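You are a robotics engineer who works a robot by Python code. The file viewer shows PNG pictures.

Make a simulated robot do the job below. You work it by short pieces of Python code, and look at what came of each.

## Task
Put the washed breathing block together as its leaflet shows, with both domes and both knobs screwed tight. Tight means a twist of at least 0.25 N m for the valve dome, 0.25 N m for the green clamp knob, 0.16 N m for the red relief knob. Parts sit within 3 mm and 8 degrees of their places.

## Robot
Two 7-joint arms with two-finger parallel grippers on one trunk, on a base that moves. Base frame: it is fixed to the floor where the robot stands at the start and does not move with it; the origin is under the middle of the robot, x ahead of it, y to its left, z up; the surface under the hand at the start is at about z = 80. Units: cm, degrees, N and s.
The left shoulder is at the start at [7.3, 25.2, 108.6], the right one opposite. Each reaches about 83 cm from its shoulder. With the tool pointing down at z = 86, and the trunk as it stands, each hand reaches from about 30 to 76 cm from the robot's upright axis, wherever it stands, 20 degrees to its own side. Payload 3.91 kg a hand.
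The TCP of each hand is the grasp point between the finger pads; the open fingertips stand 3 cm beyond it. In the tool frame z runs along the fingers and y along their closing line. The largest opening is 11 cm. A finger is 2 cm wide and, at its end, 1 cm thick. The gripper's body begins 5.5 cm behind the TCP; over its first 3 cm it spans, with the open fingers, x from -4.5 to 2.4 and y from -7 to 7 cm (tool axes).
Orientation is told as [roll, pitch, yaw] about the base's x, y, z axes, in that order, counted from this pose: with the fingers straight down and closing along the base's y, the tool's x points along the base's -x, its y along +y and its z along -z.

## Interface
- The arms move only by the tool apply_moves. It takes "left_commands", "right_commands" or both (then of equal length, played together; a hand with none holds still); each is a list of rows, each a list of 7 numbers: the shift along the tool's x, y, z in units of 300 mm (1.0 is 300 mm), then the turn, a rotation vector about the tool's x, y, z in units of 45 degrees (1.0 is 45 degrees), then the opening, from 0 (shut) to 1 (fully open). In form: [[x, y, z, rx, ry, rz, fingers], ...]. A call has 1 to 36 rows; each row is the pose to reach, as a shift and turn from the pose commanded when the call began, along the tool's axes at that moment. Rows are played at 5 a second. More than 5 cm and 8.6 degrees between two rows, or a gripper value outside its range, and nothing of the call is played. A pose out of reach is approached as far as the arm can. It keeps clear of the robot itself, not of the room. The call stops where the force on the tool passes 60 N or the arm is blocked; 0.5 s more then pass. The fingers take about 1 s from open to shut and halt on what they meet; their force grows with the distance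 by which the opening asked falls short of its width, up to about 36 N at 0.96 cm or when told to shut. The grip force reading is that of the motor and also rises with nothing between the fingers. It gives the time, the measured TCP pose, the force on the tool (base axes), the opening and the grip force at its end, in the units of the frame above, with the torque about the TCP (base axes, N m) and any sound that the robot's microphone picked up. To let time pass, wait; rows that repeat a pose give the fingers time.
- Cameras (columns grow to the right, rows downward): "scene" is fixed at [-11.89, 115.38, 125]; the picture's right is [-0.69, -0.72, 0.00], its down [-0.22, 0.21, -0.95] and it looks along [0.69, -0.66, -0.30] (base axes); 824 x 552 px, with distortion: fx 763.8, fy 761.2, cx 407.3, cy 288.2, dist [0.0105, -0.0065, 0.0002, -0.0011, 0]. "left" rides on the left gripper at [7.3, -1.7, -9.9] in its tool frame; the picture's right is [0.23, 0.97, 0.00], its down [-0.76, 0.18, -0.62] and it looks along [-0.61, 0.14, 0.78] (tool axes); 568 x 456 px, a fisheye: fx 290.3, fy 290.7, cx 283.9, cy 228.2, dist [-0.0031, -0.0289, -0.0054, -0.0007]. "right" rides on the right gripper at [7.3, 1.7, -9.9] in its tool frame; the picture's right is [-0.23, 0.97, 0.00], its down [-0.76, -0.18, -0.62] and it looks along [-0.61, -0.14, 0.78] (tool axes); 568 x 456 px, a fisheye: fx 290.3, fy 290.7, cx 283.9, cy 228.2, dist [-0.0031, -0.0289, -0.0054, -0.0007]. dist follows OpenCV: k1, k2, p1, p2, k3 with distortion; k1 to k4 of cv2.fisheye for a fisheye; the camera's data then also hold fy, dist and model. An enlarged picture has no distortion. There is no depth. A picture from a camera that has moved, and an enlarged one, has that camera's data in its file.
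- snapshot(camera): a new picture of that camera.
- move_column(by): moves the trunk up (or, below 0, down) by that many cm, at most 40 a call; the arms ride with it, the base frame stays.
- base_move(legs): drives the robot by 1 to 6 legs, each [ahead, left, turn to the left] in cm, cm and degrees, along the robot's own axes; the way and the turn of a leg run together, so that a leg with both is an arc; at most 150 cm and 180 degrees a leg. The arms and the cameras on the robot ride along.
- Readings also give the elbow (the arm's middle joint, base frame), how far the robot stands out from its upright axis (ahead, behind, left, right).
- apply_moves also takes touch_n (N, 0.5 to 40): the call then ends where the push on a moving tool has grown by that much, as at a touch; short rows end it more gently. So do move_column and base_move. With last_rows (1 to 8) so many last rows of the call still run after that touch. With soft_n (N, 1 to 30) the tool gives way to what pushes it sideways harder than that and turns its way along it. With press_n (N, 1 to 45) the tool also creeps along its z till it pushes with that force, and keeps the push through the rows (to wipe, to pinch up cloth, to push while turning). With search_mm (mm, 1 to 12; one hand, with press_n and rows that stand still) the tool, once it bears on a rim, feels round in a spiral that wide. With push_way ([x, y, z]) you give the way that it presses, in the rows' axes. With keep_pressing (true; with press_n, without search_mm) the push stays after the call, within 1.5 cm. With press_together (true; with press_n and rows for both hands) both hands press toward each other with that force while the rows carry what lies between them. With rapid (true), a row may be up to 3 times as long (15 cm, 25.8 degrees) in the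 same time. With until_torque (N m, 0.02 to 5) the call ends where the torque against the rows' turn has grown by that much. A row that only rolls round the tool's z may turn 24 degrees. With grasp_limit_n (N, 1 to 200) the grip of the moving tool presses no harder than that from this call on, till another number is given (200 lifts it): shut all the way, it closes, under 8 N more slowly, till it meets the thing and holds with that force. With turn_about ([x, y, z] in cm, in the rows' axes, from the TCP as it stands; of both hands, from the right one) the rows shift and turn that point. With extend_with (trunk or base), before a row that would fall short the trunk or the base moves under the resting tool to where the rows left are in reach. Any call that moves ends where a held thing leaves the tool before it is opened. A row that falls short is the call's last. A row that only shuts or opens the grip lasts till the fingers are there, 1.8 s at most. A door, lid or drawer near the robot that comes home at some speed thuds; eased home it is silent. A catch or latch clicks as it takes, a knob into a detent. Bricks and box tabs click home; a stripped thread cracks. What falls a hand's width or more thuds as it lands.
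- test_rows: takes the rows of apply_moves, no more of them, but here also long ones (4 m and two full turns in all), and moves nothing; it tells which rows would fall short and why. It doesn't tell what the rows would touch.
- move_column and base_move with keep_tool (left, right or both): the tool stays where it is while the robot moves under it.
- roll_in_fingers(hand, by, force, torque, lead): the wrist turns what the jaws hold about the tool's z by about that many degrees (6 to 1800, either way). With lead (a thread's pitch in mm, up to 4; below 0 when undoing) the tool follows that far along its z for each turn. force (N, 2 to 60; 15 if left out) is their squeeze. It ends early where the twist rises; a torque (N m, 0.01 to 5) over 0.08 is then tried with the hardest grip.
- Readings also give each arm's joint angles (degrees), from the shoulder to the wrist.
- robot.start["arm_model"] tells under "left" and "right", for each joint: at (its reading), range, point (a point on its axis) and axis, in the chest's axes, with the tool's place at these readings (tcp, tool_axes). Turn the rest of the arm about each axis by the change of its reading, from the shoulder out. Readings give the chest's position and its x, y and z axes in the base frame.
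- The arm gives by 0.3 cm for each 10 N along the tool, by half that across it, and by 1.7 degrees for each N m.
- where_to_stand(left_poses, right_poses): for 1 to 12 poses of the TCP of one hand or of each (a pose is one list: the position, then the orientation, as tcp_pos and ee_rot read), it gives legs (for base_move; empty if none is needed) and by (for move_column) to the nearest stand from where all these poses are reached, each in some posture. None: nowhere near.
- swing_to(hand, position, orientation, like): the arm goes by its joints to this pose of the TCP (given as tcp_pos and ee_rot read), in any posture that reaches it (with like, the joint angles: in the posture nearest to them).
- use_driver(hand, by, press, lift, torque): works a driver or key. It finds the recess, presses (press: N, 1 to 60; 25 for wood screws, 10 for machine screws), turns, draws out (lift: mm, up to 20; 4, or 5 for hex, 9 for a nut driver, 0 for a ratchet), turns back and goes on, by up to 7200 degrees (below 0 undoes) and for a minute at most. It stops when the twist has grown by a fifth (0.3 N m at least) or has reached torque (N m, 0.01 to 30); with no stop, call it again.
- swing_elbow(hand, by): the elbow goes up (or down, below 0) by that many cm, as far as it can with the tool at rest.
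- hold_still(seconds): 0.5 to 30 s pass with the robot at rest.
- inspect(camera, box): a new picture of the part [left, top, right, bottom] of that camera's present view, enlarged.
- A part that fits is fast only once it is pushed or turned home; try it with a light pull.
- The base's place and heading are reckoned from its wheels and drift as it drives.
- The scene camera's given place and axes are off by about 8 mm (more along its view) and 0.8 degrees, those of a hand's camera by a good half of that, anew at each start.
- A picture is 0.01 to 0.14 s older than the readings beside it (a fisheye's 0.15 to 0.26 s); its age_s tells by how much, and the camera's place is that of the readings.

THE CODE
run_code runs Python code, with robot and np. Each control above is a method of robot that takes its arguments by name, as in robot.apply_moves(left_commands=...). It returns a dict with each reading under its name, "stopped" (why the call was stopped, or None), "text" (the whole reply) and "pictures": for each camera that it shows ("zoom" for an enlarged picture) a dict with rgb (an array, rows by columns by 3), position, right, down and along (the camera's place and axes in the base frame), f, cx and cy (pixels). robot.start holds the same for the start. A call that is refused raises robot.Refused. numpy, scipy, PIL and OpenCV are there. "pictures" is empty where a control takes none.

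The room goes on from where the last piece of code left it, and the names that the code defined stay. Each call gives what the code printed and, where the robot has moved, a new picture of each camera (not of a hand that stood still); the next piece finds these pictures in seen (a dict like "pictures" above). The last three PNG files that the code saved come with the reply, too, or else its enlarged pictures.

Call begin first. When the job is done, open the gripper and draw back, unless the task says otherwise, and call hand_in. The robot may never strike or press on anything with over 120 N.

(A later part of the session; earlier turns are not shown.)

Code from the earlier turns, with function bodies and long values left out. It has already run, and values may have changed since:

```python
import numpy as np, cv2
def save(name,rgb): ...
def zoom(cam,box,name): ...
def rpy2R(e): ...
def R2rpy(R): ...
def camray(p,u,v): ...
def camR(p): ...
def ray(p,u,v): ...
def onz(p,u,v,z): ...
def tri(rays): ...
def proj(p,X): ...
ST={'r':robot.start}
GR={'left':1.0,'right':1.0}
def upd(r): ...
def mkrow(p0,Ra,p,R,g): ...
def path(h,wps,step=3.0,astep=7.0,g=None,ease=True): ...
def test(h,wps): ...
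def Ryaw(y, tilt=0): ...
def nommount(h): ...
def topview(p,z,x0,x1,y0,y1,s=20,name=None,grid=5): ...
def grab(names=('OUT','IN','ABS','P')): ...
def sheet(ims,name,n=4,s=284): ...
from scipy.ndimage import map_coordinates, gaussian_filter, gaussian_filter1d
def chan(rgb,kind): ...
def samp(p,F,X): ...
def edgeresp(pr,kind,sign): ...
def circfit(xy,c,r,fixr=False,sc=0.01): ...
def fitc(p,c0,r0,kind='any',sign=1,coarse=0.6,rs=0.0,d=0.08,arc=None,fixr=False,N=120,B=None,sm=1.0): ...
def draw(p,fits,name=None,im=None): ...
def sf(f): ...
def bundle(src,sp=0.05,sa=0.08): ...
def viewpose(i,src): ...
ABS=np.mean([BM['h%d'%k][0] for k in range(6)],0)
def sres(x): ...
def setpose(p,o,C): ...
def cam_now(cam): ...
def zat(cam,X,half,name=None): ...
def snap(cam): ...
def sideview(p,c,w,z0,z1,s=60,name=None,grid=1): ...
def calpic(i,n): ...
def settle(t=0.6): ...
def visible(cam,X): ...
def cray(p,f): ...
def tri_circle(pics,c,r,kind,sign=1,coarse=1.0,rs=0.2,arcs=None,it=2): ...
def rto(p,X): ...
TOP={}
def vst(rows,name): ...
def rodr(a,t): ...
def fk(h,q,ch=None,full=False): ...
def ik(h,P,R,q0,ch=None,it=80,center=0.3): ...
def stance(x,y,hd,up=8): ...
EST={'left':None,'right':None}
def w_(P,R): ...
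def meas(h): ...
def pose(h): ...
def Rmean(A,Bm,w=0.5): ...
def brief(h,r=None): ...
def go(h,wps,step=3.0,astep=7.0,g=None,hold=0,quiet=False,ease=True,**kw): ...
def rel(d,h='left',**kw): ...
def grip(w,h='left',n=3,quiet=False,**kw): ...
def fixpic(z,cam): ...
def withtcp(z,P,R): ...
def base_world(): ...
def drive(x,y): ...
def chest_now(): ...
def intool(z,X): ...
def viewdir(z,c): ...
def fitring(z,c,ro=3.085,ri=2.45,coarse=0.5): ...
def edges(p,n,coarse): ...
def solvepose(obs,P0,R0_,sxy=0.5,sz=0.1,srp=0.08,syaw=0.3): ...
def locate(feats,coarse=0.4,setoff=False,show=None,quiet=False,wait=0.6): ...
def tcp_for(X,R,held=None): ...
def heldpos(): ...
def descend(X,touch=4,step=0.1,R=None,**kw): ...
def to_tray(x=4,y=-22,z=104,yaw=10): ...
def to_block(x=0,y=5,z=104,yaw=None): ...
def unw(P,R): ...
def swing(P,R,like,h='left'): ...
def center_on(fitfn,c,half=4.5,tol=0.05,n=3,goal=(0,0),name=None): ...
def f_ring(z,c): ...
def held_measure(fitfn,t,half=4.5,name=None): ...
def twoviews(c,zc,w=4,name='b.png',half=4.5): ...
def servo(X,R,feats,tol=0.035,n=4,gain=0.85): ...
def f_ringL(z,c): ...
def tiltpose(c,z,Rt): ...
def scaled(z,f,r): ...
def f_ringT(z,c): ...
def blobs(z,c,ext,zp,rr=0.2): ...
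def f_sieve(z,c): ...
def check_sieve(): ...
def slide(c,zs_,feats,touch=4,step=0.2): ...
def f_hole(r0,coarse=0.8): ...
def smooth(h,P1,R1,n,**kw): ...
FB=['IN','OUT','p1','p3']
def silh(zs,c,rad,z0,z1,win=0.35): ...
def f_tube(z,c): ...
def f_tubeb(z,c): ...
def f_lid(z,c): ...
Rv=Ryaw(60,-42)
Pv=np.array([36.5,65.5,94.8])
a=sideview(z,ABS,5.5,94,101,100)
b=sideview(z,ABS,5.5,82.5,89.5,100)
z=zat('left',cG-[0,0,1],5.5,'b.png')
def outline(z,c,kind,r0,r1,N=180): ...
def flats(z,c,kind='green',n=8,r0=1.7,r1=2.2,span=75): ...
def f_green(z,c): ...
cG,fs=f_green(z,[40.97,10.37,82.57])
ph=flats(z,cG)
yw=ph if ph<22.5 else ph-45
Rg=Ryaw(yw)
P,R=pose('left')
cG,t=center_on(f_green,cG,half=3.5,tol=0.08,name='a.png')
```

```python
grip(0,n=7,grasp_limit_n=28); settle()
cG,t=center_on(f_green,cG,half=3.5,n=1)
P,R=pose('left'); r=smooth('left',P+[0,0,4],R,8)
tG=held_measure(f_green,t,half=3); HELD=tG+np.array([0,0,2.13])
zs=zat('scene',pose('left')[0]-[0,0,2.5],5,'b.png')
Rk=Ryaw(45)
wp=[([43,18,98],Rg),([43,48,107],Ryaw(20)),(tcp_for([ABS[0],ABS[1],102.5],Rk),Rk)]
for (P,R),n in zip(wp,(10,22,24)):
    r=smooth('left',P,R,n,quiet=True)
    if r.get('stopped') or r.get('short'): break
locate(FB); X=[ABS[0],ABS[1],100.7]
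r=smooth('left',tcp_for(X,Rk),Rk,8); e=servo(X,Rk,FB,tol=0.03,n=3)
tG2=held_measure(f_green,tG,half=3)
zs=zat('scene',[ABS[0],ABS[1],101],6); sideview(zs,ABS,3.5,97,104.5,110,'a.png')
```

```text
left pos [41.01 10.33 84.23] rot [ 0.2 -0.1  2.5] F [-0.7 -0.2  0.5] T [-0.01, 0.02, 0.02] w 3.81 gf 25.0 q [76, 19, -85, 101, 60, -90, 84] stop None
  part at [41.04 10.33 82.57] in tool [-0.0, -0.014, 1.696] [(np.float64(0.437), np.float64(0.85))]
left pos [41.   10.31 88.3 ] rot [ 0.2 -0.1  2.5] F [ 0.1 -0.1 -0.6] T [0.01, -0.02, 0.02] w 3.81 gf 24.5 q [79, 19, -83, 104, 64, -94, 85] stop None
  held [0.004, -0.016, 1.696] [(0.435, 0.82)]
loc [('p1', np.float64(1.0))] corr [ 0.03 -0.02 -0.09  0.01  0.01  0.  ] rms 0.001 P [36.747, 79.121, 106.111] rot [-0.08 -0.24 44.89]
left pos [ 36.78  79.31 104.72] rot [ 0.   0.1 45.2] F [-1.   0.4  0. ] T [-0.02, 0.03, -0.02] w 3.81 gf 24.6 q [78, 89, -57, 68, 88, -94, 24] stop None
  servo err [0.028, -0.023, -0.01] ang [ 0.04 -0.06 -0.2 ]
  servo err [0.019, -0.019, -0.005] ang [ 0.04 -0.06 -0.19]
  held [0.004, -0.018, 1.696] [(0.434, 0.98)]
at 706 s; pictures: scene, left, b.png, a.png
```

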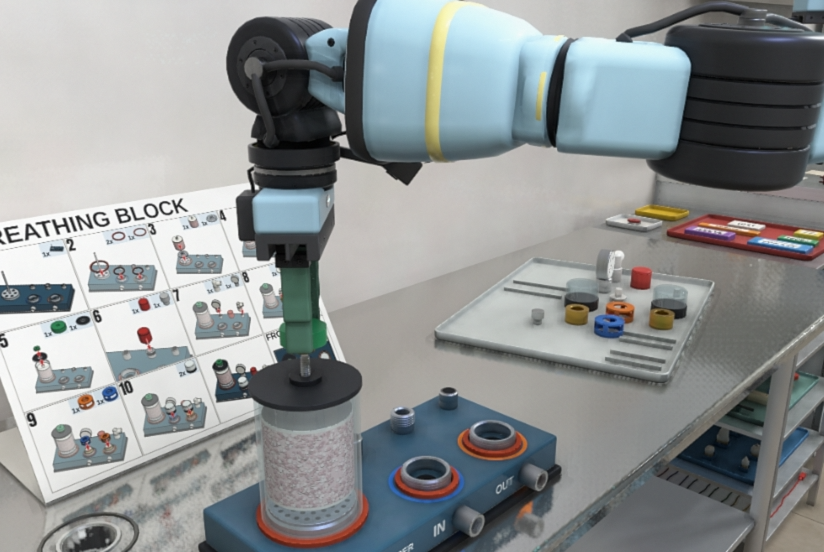

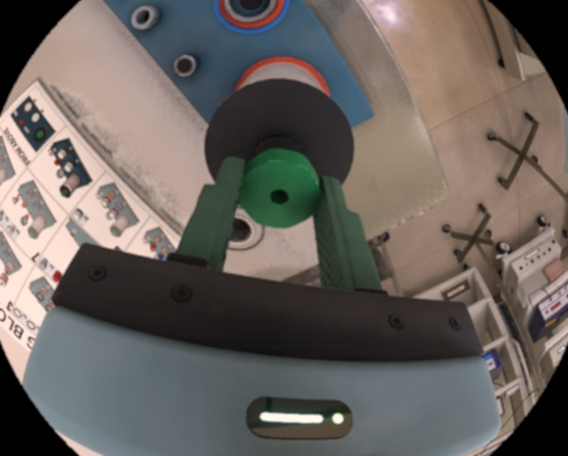

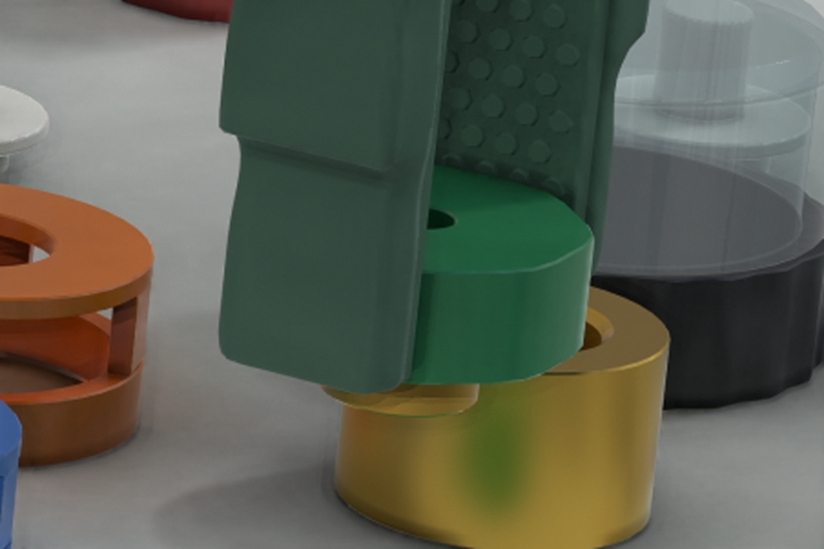

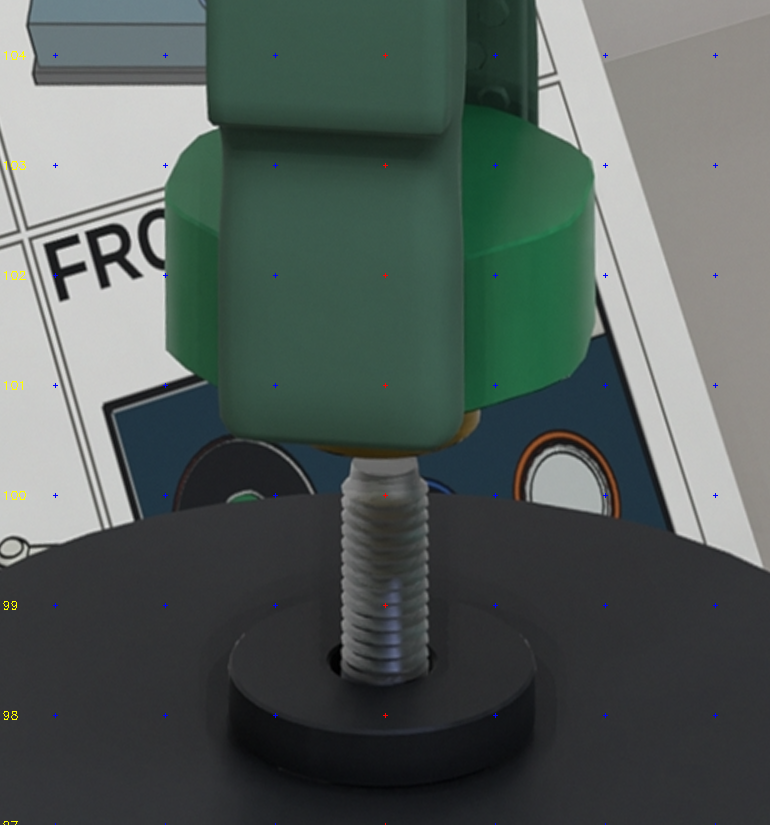

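```python
HELD=HELD+Rk.T@np.array([0.024,0.032,0])
r=descend([ABS[0],ABS[1],100.5],touch=3,step=0.06)
r=descend([ABS[0],ABS[1],98.3],touch=3,step=0.06)
locate(FB); print(heldpos()); settle(1); brief('left')
zs=zat('scene',[ABS[0],ABS[1],101],6); sideview(zs,ABS,3.5,97,104.5,110,'a.png')
```

```text
left pos [ 36.78  79.11 104.48] rot [ 0.   0.1 45.2] F [-0.2 -0.2 -0.4] T [0.01, 0.01, -0.02] w 3.81 gf 24.9 q [78, 89, -57, 68, 88, -94, 24] stop None
  held bottom at [ 36.8   79.22 100.5 ]
left pos [ 36.79  79.18 102.96] rot [ 0.1  0.1 45.2] F [ 1.   0.3 -0.1] T [0.05, 0.04, 0.02] w 3.81 gf 24.8 q [76, 89, -58, 68, 89, -91, 24] stop stopped in row 29 (left hand): the force on the tool changed by as much as was asked; the commanded pose now lies on the row's line, as far along as the tool got
   >> stopped in row 29 (left hand): the force on the tool changed by as much as was asked; the commanded pose now lies on the row's line, as far along as the tool got
  held bottom at [36.81 79.2  99.13]
loc [('p1', np.float64(1.0))] corr [-0.02  0.04 -0.2   0.01  0.01  0.  ] rms 0.001 P [36.799, 79.196, 102.774] rot [ 0.1   0.09 45.21]
[36.82 79.21 98.95]
left pos [ 36.79  79.18 102.96] rot [ 0.1  0.1 45.2] F [-0.7  0.6  0. ] T [0.06, 0.02, 0.03] w 3.81 gf 25.0 q [76, 89, -58, 68, 89, -91, 24] stop None
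at 716 s; pictures: scene, left, a.png
```

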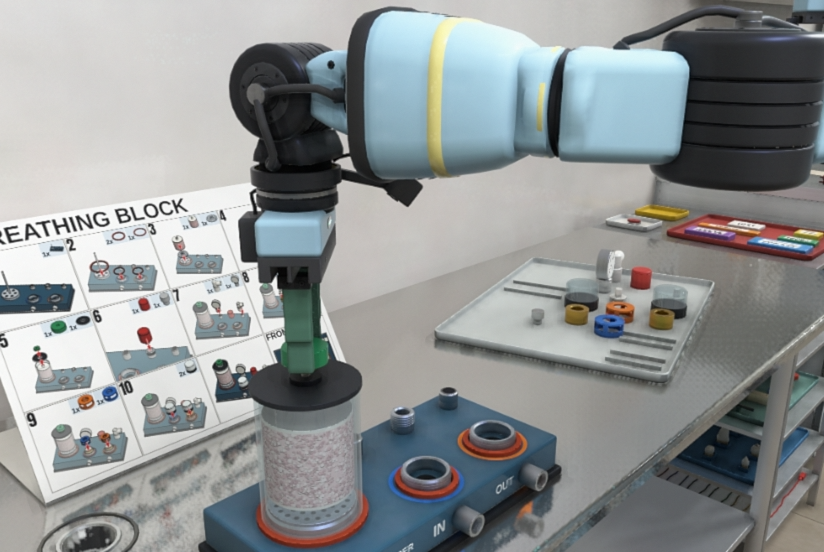

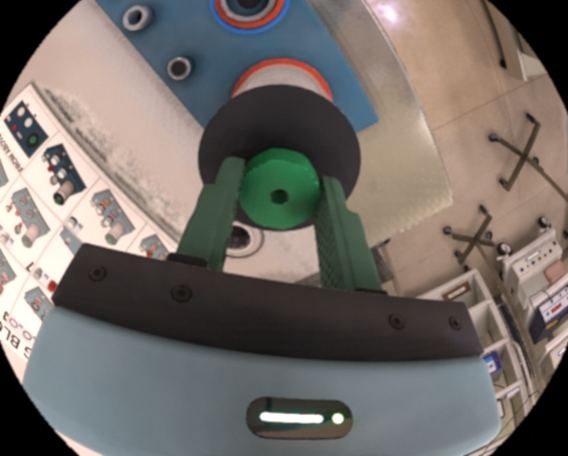

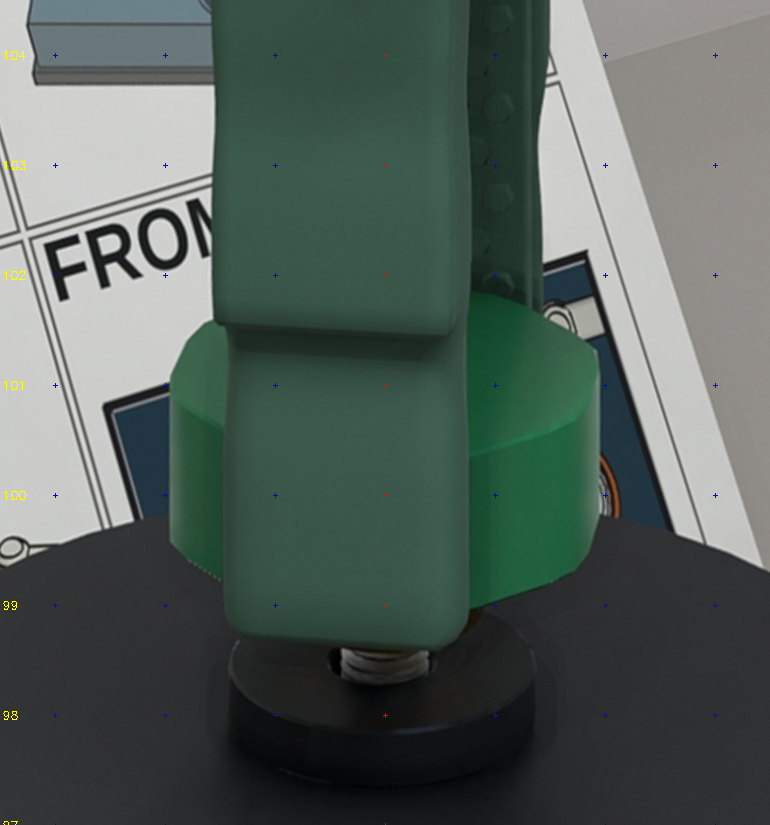

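```python
def twist(deg,rate=12,dz=0.0,quiet=False,**kw):
    """turn about the tool's z (positive = clockwise from above), advancing dz cm in all"""
    n=max(1,int(np.ceil(abs(deg)/rate))); rows=[[0,0,dz*(k/n)/30,0,0,deg*(k/n)/45,GR['left']] for k in range(1,n+1)]
    r=upd(robot.apply_moves(left_commands=rows,**kw)); EST['left']=None
    if not quiet: brief('left')
    return r
def sview(c,w,z0,z1,s=110,name=None):
    zs=zat('scene',[c[0],c[1],(z0+z1)/2],max(6,1.7*w)); return sideview(zs,c,w,z0,z1,s,name)
r=twist(180,rate=10,press_n=3,until_torque=0.15); settle(1); brief('left')
sview(ABS,3.5,97,104.5,name='a.png')
```

```text
left pos [ 36.81  79.35 102.9 ] rot [   0.1    0.  -135.1] F [2.1 1.2 2.2] T [0.16, -0.22, 0.03] w 3.81 gf 24.4 q [70, 89, -52, 68, 89, -91, -156] stop None
left pos [ 36.81  79.35 102.9 ] rot [   0.1    0.  -135.1] F [2.3 2.2 3.1] T [0.2, -0.18, 0.02] w 3.81 gf 24.7 q [70, 89, -52, 68, 89, -91, -156] stop None
at 721 s; pictures: scene, left, a.png
```

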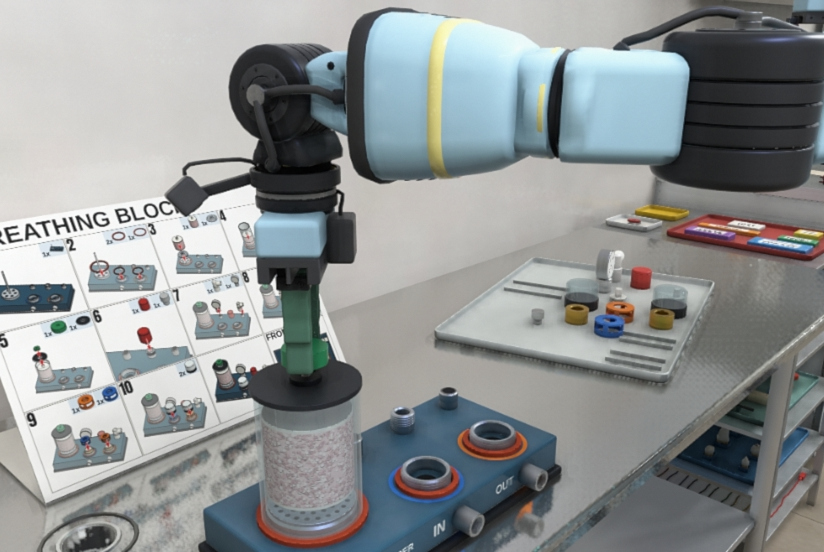

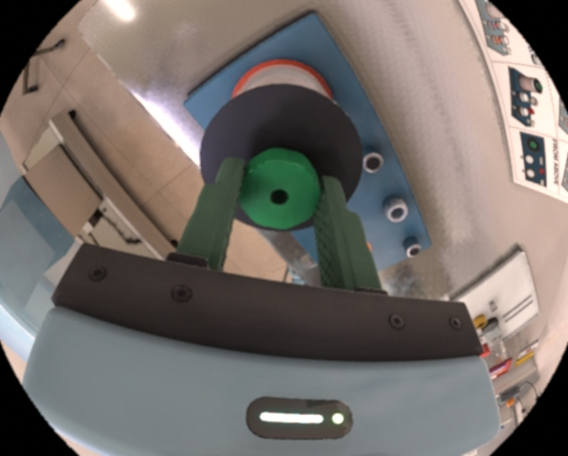

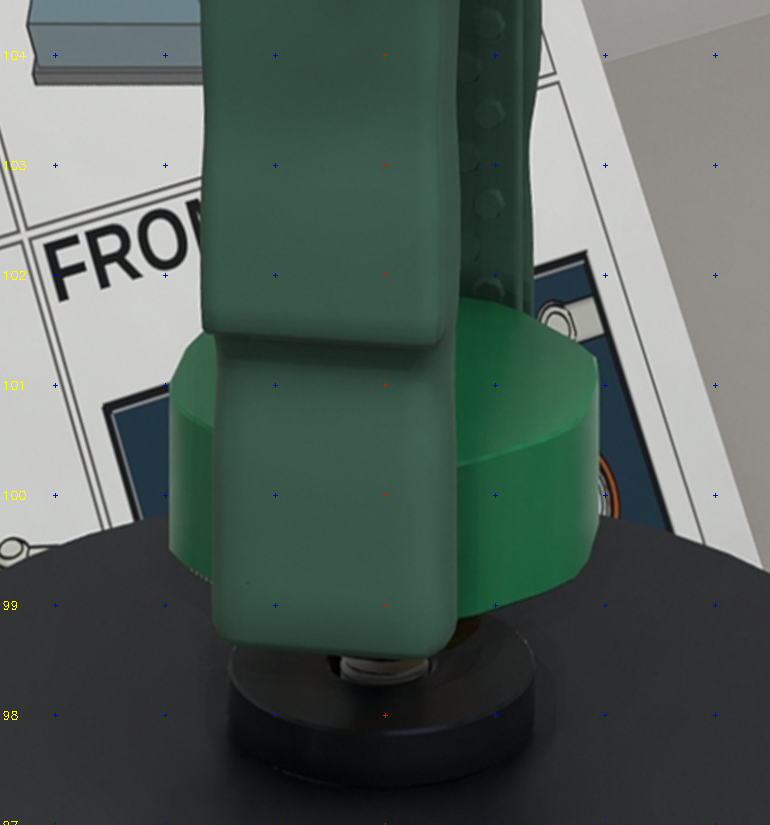

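```python
def stroke(deg,wopen,lead,stop=0.12,rate=11,back=None):
    grip(wopen,n=2,quiet=True); twist(-(deg if back is None else back),rate=20,quiet=True); settle(0.5)
    grip(0,n=4,quiet=True); r0=settle(0.5); print(' gripped F',r0['left_wrist_force'],'T',r0['left_ft_torque'],'w',r0['left_gripper_width'])
    return twist(deg,rate=rate,dz=lead*deg/360,until_torque=stop)
grip(4.9,n=3,grasp_limit_n=200); rel([0.03,0.03,0.05],hold=1,quiet=True)
for k in range(2):
    r=stroke(270,4.9,0.125)
    if r['stopped']: break
sview(ABS,3.5,97,104.5,name='a.png')
```

```text
left pos [ 36.81  79.35 102.9 ] rot [   0.1    0.1 -135.2] F [-0.2 -0.1 -1. ] T [-0.04, 0.0, -0.01] w 4.91 gf 0.0 q [70, 89, -52, 68, 89, -91, -156] stop None
 gripped F [-1.5, -1.8, 0.1] T [-0.06, 0.0, 0.01] w 3.73
left pos [ 36.77  79.28 102.66] rot [   0.    -0.1 -135. ] F [-0.9 -0.4  2.2] T [0.05, 0.02, 0.05] w 3.73 gf 36.0 q [55, 89, -37, 68, 89, -91, -156] stop None
 gripped F [0.1, 0.2, -0.4] T [-0.03, 0.0, -0.02] w 3.78
left pos [ 36.83  79.23 102.65] rot [  -0.1    0.1 -134.7] F [-0.6 -1.2  0.1] T [0.0, 0.04, 0.03] w 3.78 gf 36.1 q [46, 89, -27, 68, 89, -91, -156] stop None
at 746 s; pictures: scene, a.png
```

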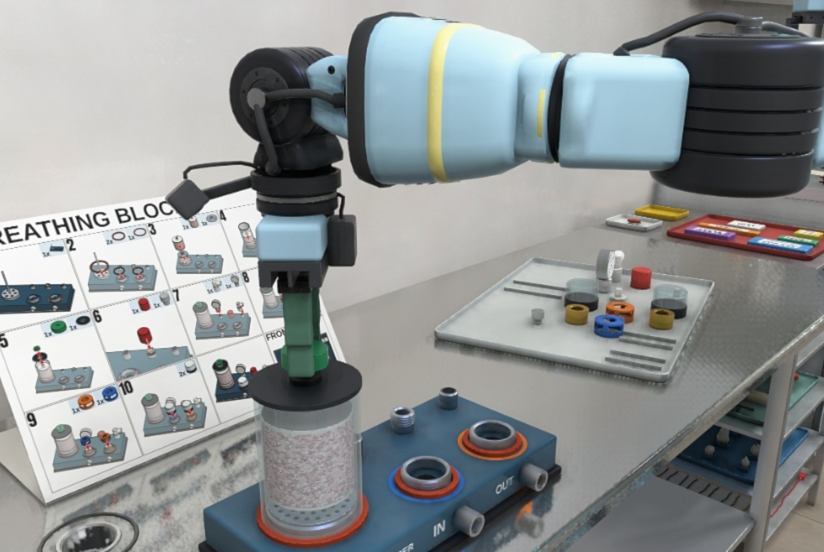

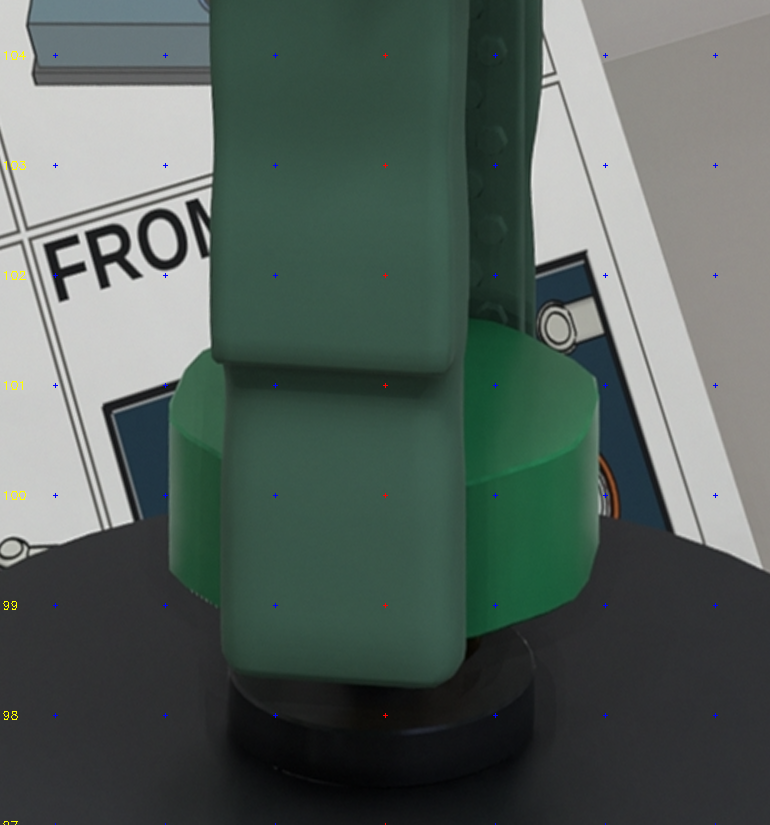

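```python
for k in range(4):
    r=stroke(270,4.9,0.125,rate=8)
    if r['stopped']: break
settle(1); brief('left')
sview(ABS,3.5,97,104.5,name='a.png')
```

```text
gripped F [-0.2, -0.1, -0.6] T [-0.01, -0.04, -0.01] w 3.76
left pos [ 36.94  79.3  102.43] rot [   0.2   -0.1 -135. ] F [-3.2 -0.5 -0.1] T [-0.02, -0.36, 0.04] w 3.76 gf 35.1 q [39, 88, -20, 68, 88, -91, -156] stop None
 gripped F [0.3, -0.4, 0.9] T [-0.01, -0.01, 0.02] w 3.77
left pos [ 36.89  79.28 102.34] rot [   0.1    0.  -134.9] F [0.  0.8 1.8] T [-0.05, -0.04, 0.09] w 3.77 gf 35.5 q [34, 88, -15, 68, 87, -92, -156] stop None
 gripped F [0.6, 0.1, 0.1] T [-0.01, 0.02, 0.01] w 3.75
left pos [ 36.95  79.24 102.33] rot [ -0.1   0.2 -25.7] F [-2.9 -3.  -0.6] T [0.06, -0.05, -0.05] w 3.75 gf 36.1 q [34, 88, -15, 68, 87, -92, -47] stop stopped in row 21 (left hand): the torque grew by the amount asked; the commanded pose is now the measured one
   >> stopped in row 21 (left hand): the torque grew by the amount asked; the commanded pose is now the measured one
left pos [ 36.95  79.24 102.33] rot [ -0.1   0.2 -25.6] F [-3.9 -2.9  0.3] T [0.05, -0.04, -0.04] w 3.75 gf 35.4 q [34, 88, -15, 68, 87, -92, -46] stop None
at 785 s; pictures: scene, left, a.png
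```

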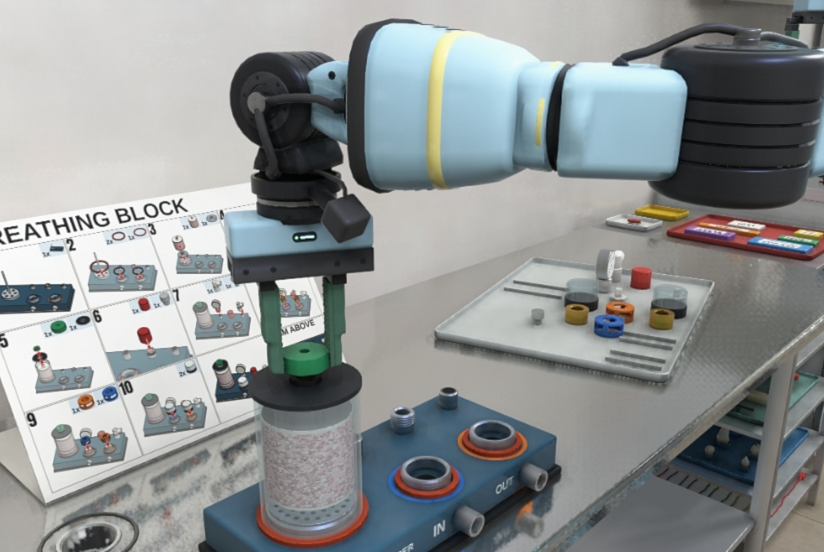

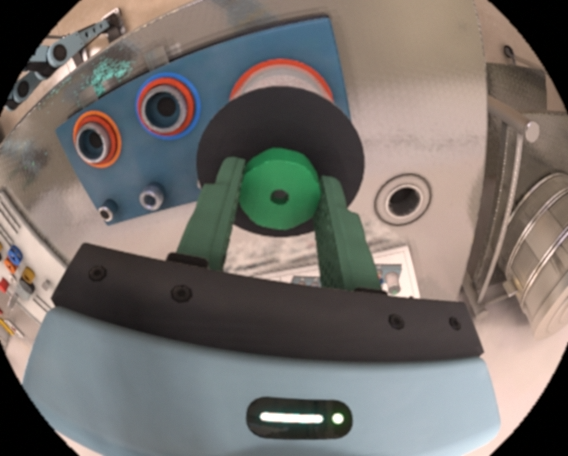

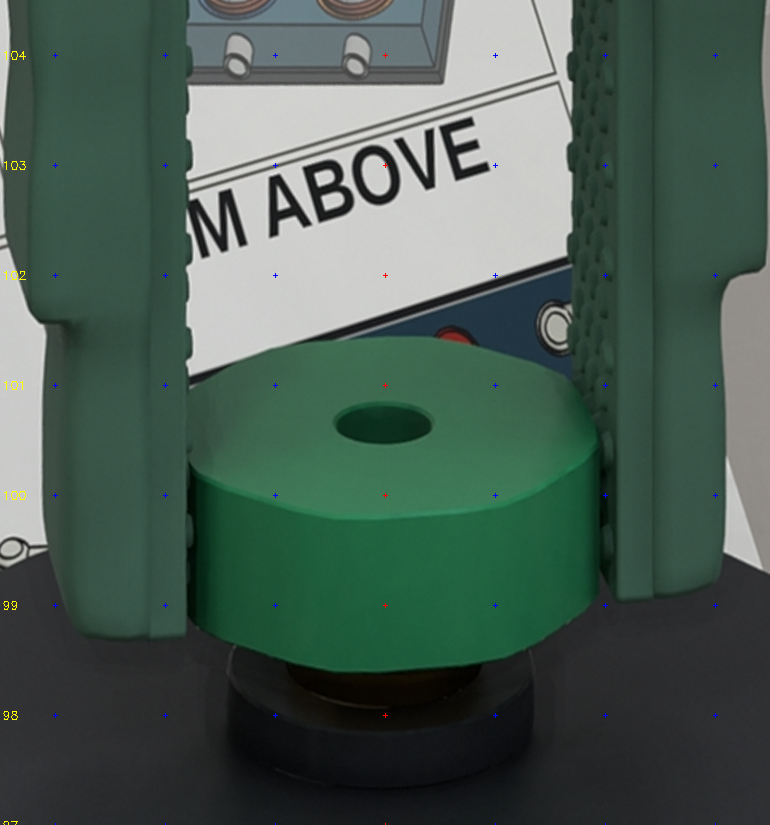

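```python
def tz(t=0.8):
    r=settle(t); return r['left_ft_torque'][2]
def tighten(goal,step=2.0,maxdeg=60,cap=None):
    tot=0; log=[]
    while tot<maxdeg:
        rows=[[0,0,0,0,0,step*k/2/45,GR['left']] for k in(1,2)]+[[0,0,0,0,0,step/45,GR['left']]]*3
        r=upd(robot.apply_moves(left_commands=rows)); EST['left']=None; tot+=step
        T=r['left_ft_torque'][2]; log.append((tot,round(r['left_ee_rot'][2],1),T))
        if 'heard' in r['text'] or r['stopped']: brief('left'); break
        if T>=goal-0.02:
            T2=np.mean([tz(0.5) for _ in range(3)]); log.append(('avg',round(float(T2),3)))
            if T2>=goal: break
    print(log); brief('left'); return log
grip(4.9,n=3,quiet=True); rel([-0.05,-0.04,0],hold=2,quiet=True); print('zero',[tz(0.5) for _ in range(4)])
grip(0,n=5); settle(); z0=zat('left',pose('left')[0]+[0,0,-1.9],3)
log=tighten(0.34,step=1.5,maxdeg=30)
z1=zat('left',pose('left')[0]+[0,0,-1.9],3); sheet([z0['rgb'],z1['rgb']],'a.png',n=2,s=568)
```

```text
zero [-0.01, 0.05, -0.04, 0.01]
left pos [ 36.9   79.25 102.32] rot [ -0.    0.2 -25.6] F [-0.5 -0.8  0.6] T [-0.05, 0.01, -0.04] w 3.77 gf 35.8 q [34, 88, -15, 69, 88, -91, -46] stop None
[(1.5, -26.3, 0.03), (3.0, -27.8, 0.06), (4.5, -29.2, 0.08), (6.0, -30.7, 0.14), (7.5, -32.2, 0.1), (9.0, -33.8, 0.06), (10.5, -35.2, 0.07), (12.0, -36.7, 0.04), (13.5, -38.2, 0.12), (15.0, -39.7, 0.11), (16.5, -41.2, 0.1), (18.0, -42.7, 0.09), (19.5, -44.1, 0.13), (21.0, -45.6, 0.1), (22.5, -47.1, 0.09), (24.0, -48.8, 0.1), (25.5, -50.2, 0.09), (27.0, -51.8, 0.09), (28.5, -53.1, 0.1), (30.0, -54.6, 0.09)]
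left pos [ 36.89  79.24 102.31] rot [  0.1   0.3 -55. ] F [ 0.4 -0.3  0.3] T [0.02, -0.03, 0.09] w 3.77 gf 36.4 q [33, 89, -15, 69, 88, -91, -76] stop None
at 813 s; pictures: scene, left, a.png
```

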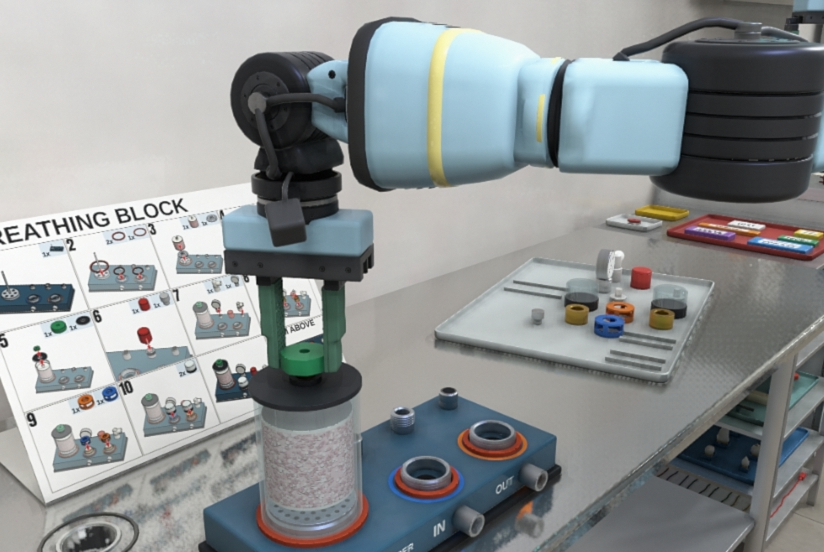

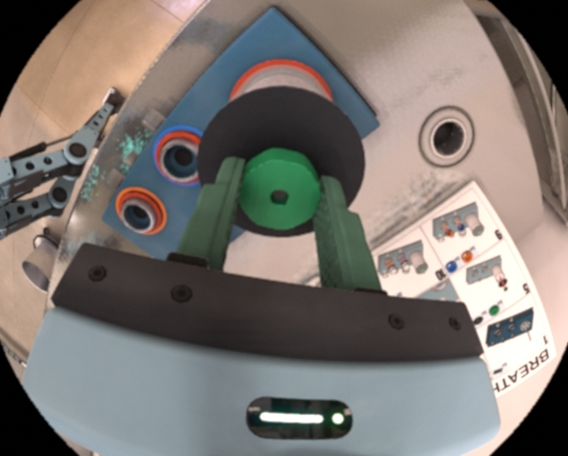

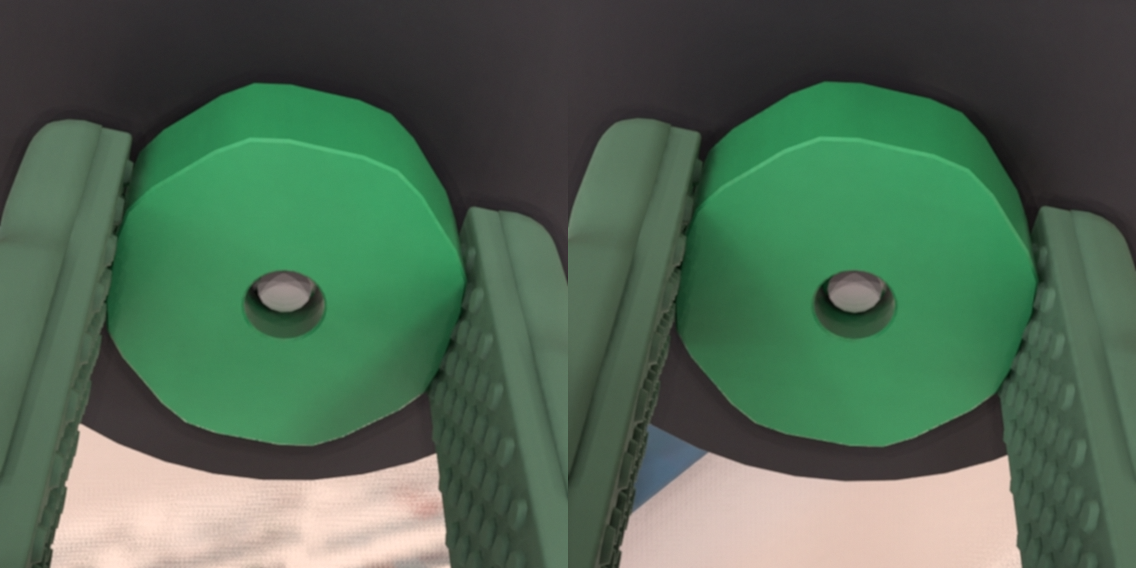

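```python
log=tighten(0.33,step=4,maxdeg=80)
z1=zat('left',pose('left')[0]+[0,0,-1.9],3); a=sview(ABS,3.5,97,104.5,s=76); vst([[z1['rgb'],a[:568]]],'a.png')
```

```text
[(4, -58.8, 0.15), (8, -62.8, 0.13), (12, -66.5, 0.1), (16, -70.7, 0.11), (20, -74.8, 0.14), (24, -78.8, 0.17), (28, -82.7, 0.13), (32, -86.5, 0.08), (36, -90.5, 0.11), (40, -94.5, 0.15), (44, -98.4, 0.18), (48, -102.3, 0.12), (52, -106.4, 0.25), (56, -110.5, 0.25), (60, -114.6, 0.25), (64, -118.5, 0.14), (68, -122.8, 0.19), (72, -126.6, 0.25), (76, -130.4, 0.22), (80, -134.5, 0.2)]
left pos [ 36.88  79.25 102.29] rot [   0.     0.  -134.9] F [-2.8  1.7 -0.4] T [-0.01, -0.01, 0.2] w 3.77 gf 36.2 q [33, 89, -14, 69, 88, -91, -156] stop None
at 835 s; pictures: scene, left, a.png
```

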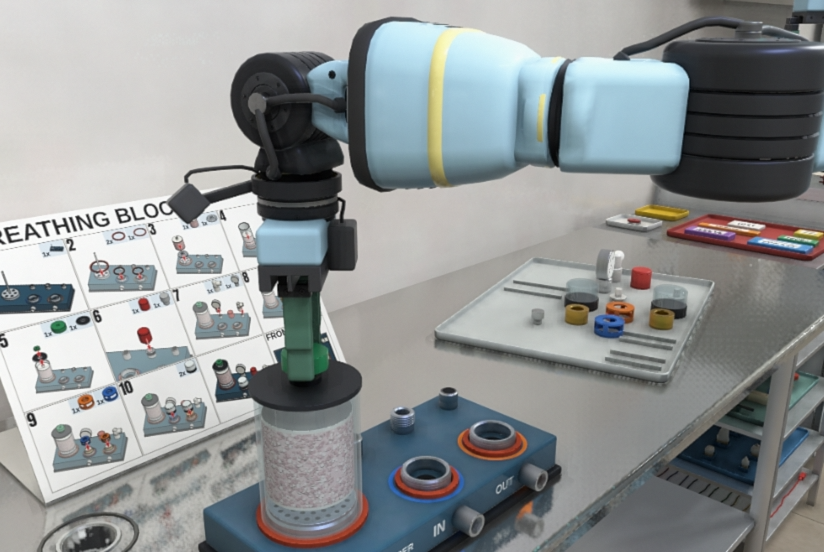

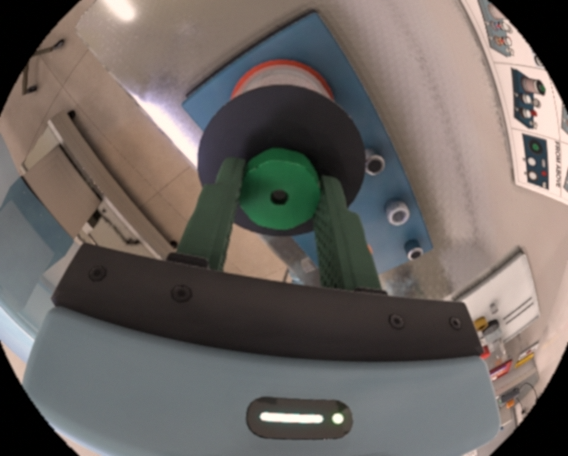

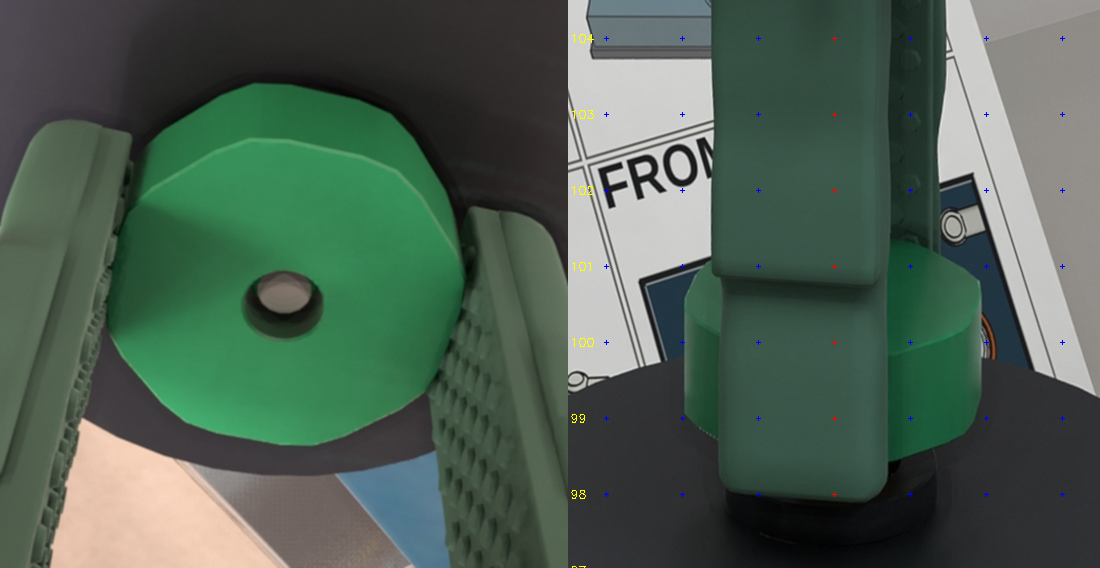

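```python
grip(4.9,n=3,quiet=True); twist(-180,rate=20,quiet=True); settle(); grip(0,n=5); settle()
z0=zat('left',pose('left')[0]+[0,0,-1.9],3)
log=tighten(0.35,step=4,maxdeg=160)
z1=zat('left',pose('left')[0]+[0,0,-1.9],3); sheet([z0['rgb'],z1['rgb']],'a.png',n=2,s=568)
```

```text
left pos [ 36.73  79.34 102.22] rot [ 0.2  0.  44.5] F [0.5 1.2 0.5] T [-0.05, 0.0, 0.01] w 3.76 gf 36.0 q [32, 89, -13, 69, 88, -91, 24] stop None
[(4, 41.5, 0.21), (8, 37.4, 0.23), (12, 33.3, 0.29), (16, 29.6, 0.25), (20, 25.5, 0.23), (24, 21.4, 0.25), (28, 17.5, 0.28), (32, 13.6, 0.29), (36, 9.7, 0.35), ('avg', 0.17), (40, 5.6, 0.3), (44, 1.7, 0.34), ('avg', 0.157), (48, -2.2, 0.43), ('avg', 0.417)]
left pos [ 36.72  79.38 102.21] rot [ 0.2  0.2 -2.6] F [-4.8 -1.8  0. ] T [0.02, -0.06, 0.41] w 3.76 gf 35.1 q [32, 88, -12, 69, 87, -91, -23] stop None
at 859 s; pictures: scene, left, a.png
```

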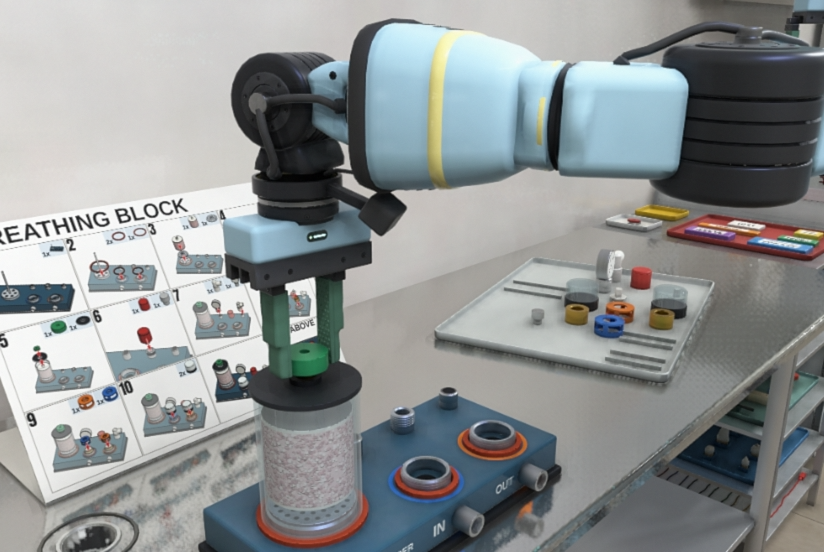

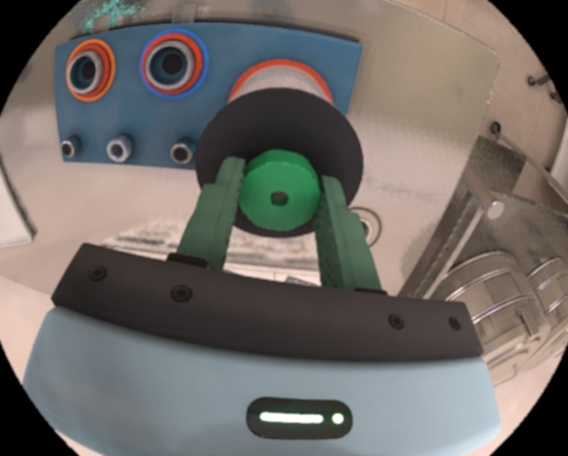

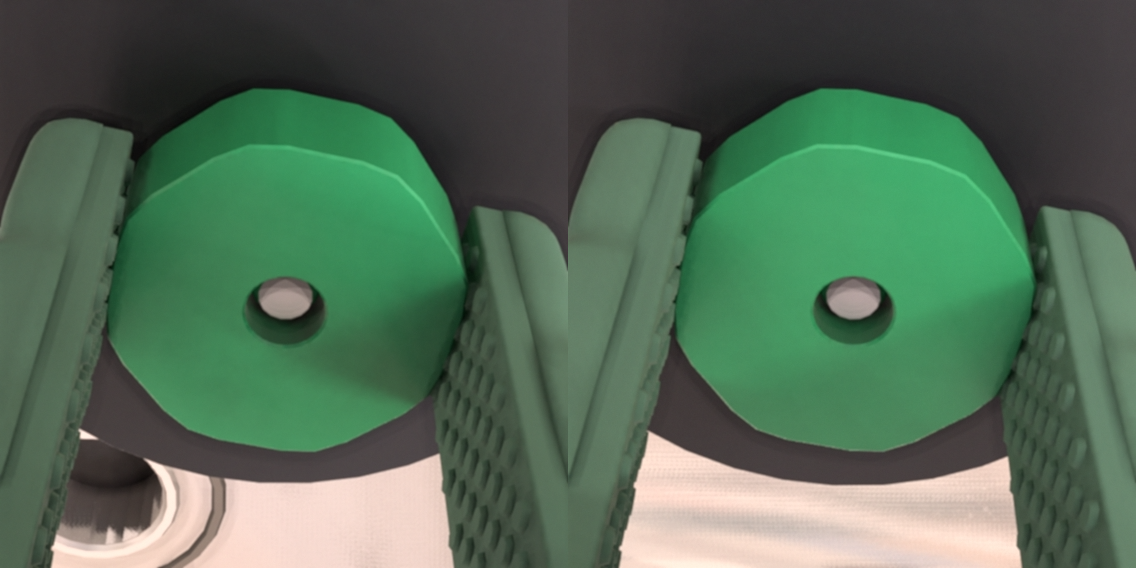

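```python
def boxpts(x0,x1,y0,y1,z0,z1,d=0.5):
    g=[np.linspace(a,b,max(2,int(abs(b-a)/d)+1)) for a,b in((x0,x1),(y0,y1),(z0,z1))]
    return np.stack(np.meshgrid(*g,indexing='ij'),-1).reshape(-1,3)
def handpts(w):
    L=[]
    for s in(1,-1): L+=[boxpts(-1,1,s*w/2,s*(w/2+1.05),0.3,3),boxpts(-1.1,1.1,s*w/2,s*(w/2+1.55),-5.5,0.3)]
    L+=[boxpts(-2.4,2.4,-max(6.5,w/2+1.5),max(6.5,w/2+1.5),-10.3,-5.5),boxpts(-4.5,-2.4,-2.2,2.2,-10.6,-5.5),boxpts(6,10.6,-3.9,0.6,-13.6,-8.6),boxpts(3,7,-2,0,-14,-11),boxpts(-3.8,3.8,-3.8,3.8,-16,-10.3,0.9)]
    return np.vstack(L)
OBST={'absorber':(ABS[0],ABS[1],4.8,98.0),'knob':(ABS[0],ABS[1],2.0,100.7)}
def clear(P,R,w,skip=()):
    X=np.array(P)+handpts(w)@R.T; out={}
    for n,(x,y,r_,zt) in OBST.items():
        if n in skip: continue
        dr=np.hypot(X[:,0]-x,X[:,1]-y)-r_; dz=X[:,2]-zt
        out[n]=round(float(np.where((dr>0)&(dz>0),np.hypot(dr,dz),np.maximum(dr,dz)).min()),1)
    return out
grip(5.2,n=4); P,R=pose('left'); r=go('left',[(P+[0,0,6],R)],step=1.5)
sview(ABS,7,82,103,s=42,name='b.png')
cP=TOP['poppet'].copy(); Rg=Ryaw(10)
wp=[([44,48,107],Rg),([cP[0],cP[1],99],Rg),([cP[0],cP[1],88],Rg)]
print(test('left',wp+[([cP[0],cP[1],84.5],Rg)]))
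r=go('left',wp,g=3.6/11,step=3.5); print(r['left_elbow'])
def f_top(r0,kind='any',sign=1,span=85,coarse=0.5,rs=0.04):
    def fn(z,c):
        a=viewdir(z,c); f=fitc(z,c,r0,kind,sign,coarse=coarse,rs=rs,arc=None if span>=180 else (a-span,a+span)); return f['c'],[f]
    return fn
settle(); z=zat('left',cP,3); topview(z,cP[2],cP[0]-2.5,cP[0]+2.5,cP[1]-2.5,cP[1]+2.5,120,'a.png',grid=0.5)
```

```text
left pos [ 36.76  79.33 102.09] rot [ 0.4  0.2 -2.5] F [-0.4  0.   0.8] T [0.01, 0.03, -0.01] w 5.2 gf 0.0 q [31, 88, -12, 69, 87, -91, -23] stop None
left pos [ 36.89  79.13 108.25] rot [ 0.3  0.2 -3.4] F [ 0.9  0.5 -0.2] T [0.03, 0.02, 0.0] w 5.2 gf 0.1 q [46, 84, -10, 68, 78, -106, -25] stop None
every row is in reach
!! off target by 0.58 cm 0.5 deg
left pos [57.64 16.6  88.39] rot [-0.3 -0.1  9.6] F [-0.3 -0.4  0.3] T [-0.03, -0.01, 0.01] w 3.57 gf 0.1 q [84, 16, -76, 70, 66, -89, 61] stop None
[35.6, 38.4, 108.84]
at 869 s; pictures: scene, left, b.png, a.png
```

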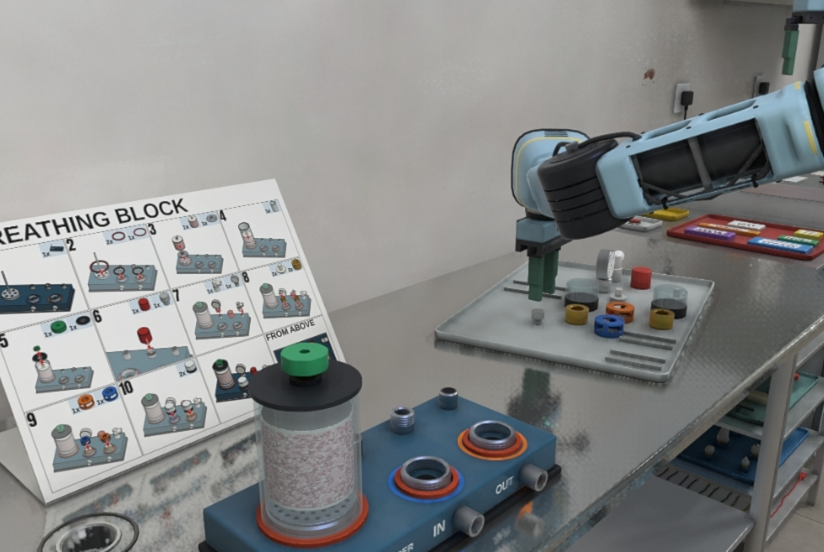

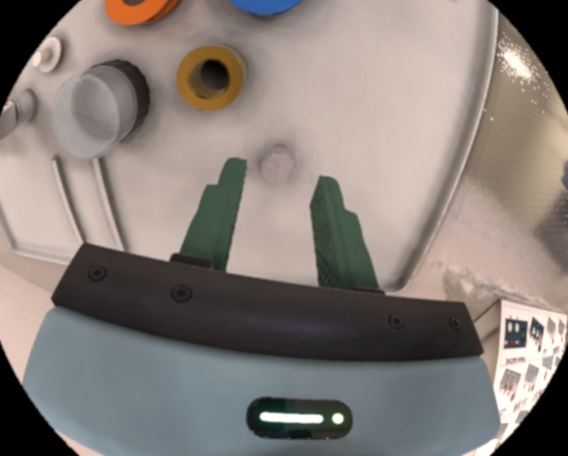

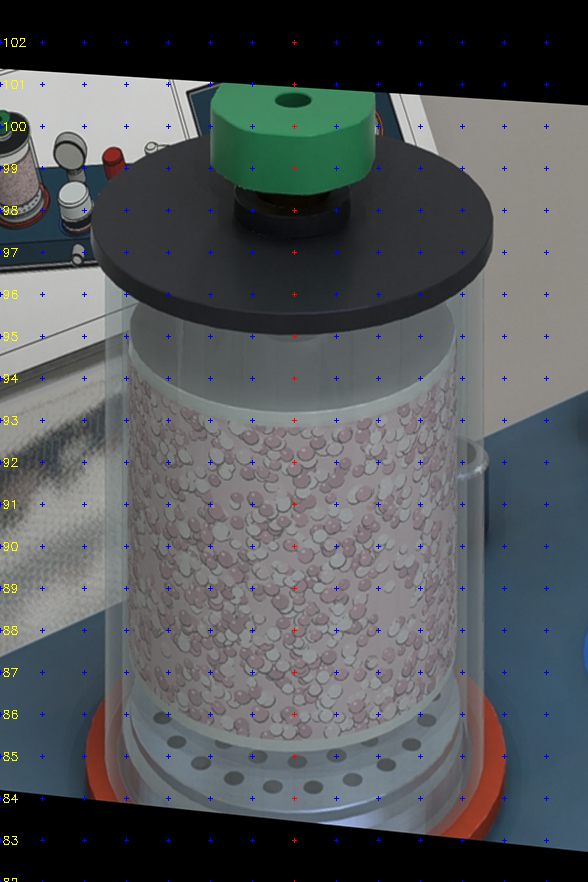

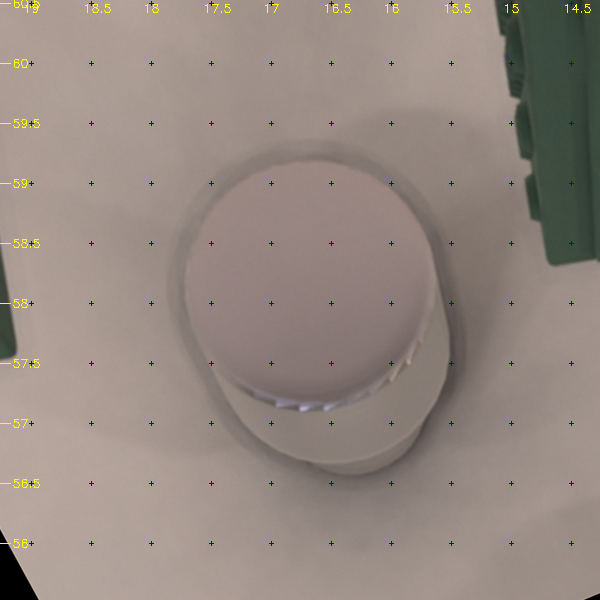

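```python
cP=np.array([58.15,16.68,82.74]); EST['left']=z['tcp']
fP=f_top(1.03,'any',span=80,coarse=0.08,rs=0.0)
r=go('left',([cP[0],cP[1],86.3],Rg),step=0.6)
settle(); z=zat('left',cP,2.5); c,fs=f_top(1.03,'any',span=80,coarse=0.25,rs=0.0)(z,cP); print(sf(fs[0]),intool(z,c)); a=draw(z,fs); EST['left']=z['tcp']
r=go('left',([cP[0],cP[1],84.75],Rg),step=0.2,touch_n=2.5)
settle(); z=zat('left',cP,2.5); c,fs=f_top(1.03,'any',span=80,coarse=0.25,rs=0.0)(z,cP); print(sf(fs[0]),intool(z,c)); b=draw(z,fs)
sheet([a,b],'a.png',n=2,s=568)
```

```text
left pos [57.99 16.54 86.18] rot [ 0.   0.2 10. ] F [ 0.   0.7 -0.8] T [0.0, -0.01, -0.01] w 3.57 gf 0.1 q [82, 15, -76, 67, 65, -87, 59] stop None
c [58.041, 16.656, 82.74] r 1.053 inl 1.00 rms 0.003 [-0.07  0.09  3.52]
left pos [58.2  16.74 84.82] rot [-0.   0.1 10.1] F [ 0.  -0.1  0.4] T [0.01, 0.0, -0.02] w 3.57 gf 0.1 q [82, 15, -76, 65, 65, -85, 58] stop None
c [58.041, 16.642, 82.74] r 1.042 inl 0.96 rms 0.004 [ 0.16 -0.07  2.04]
at 874 s; pictures: scene, left, a.png
```

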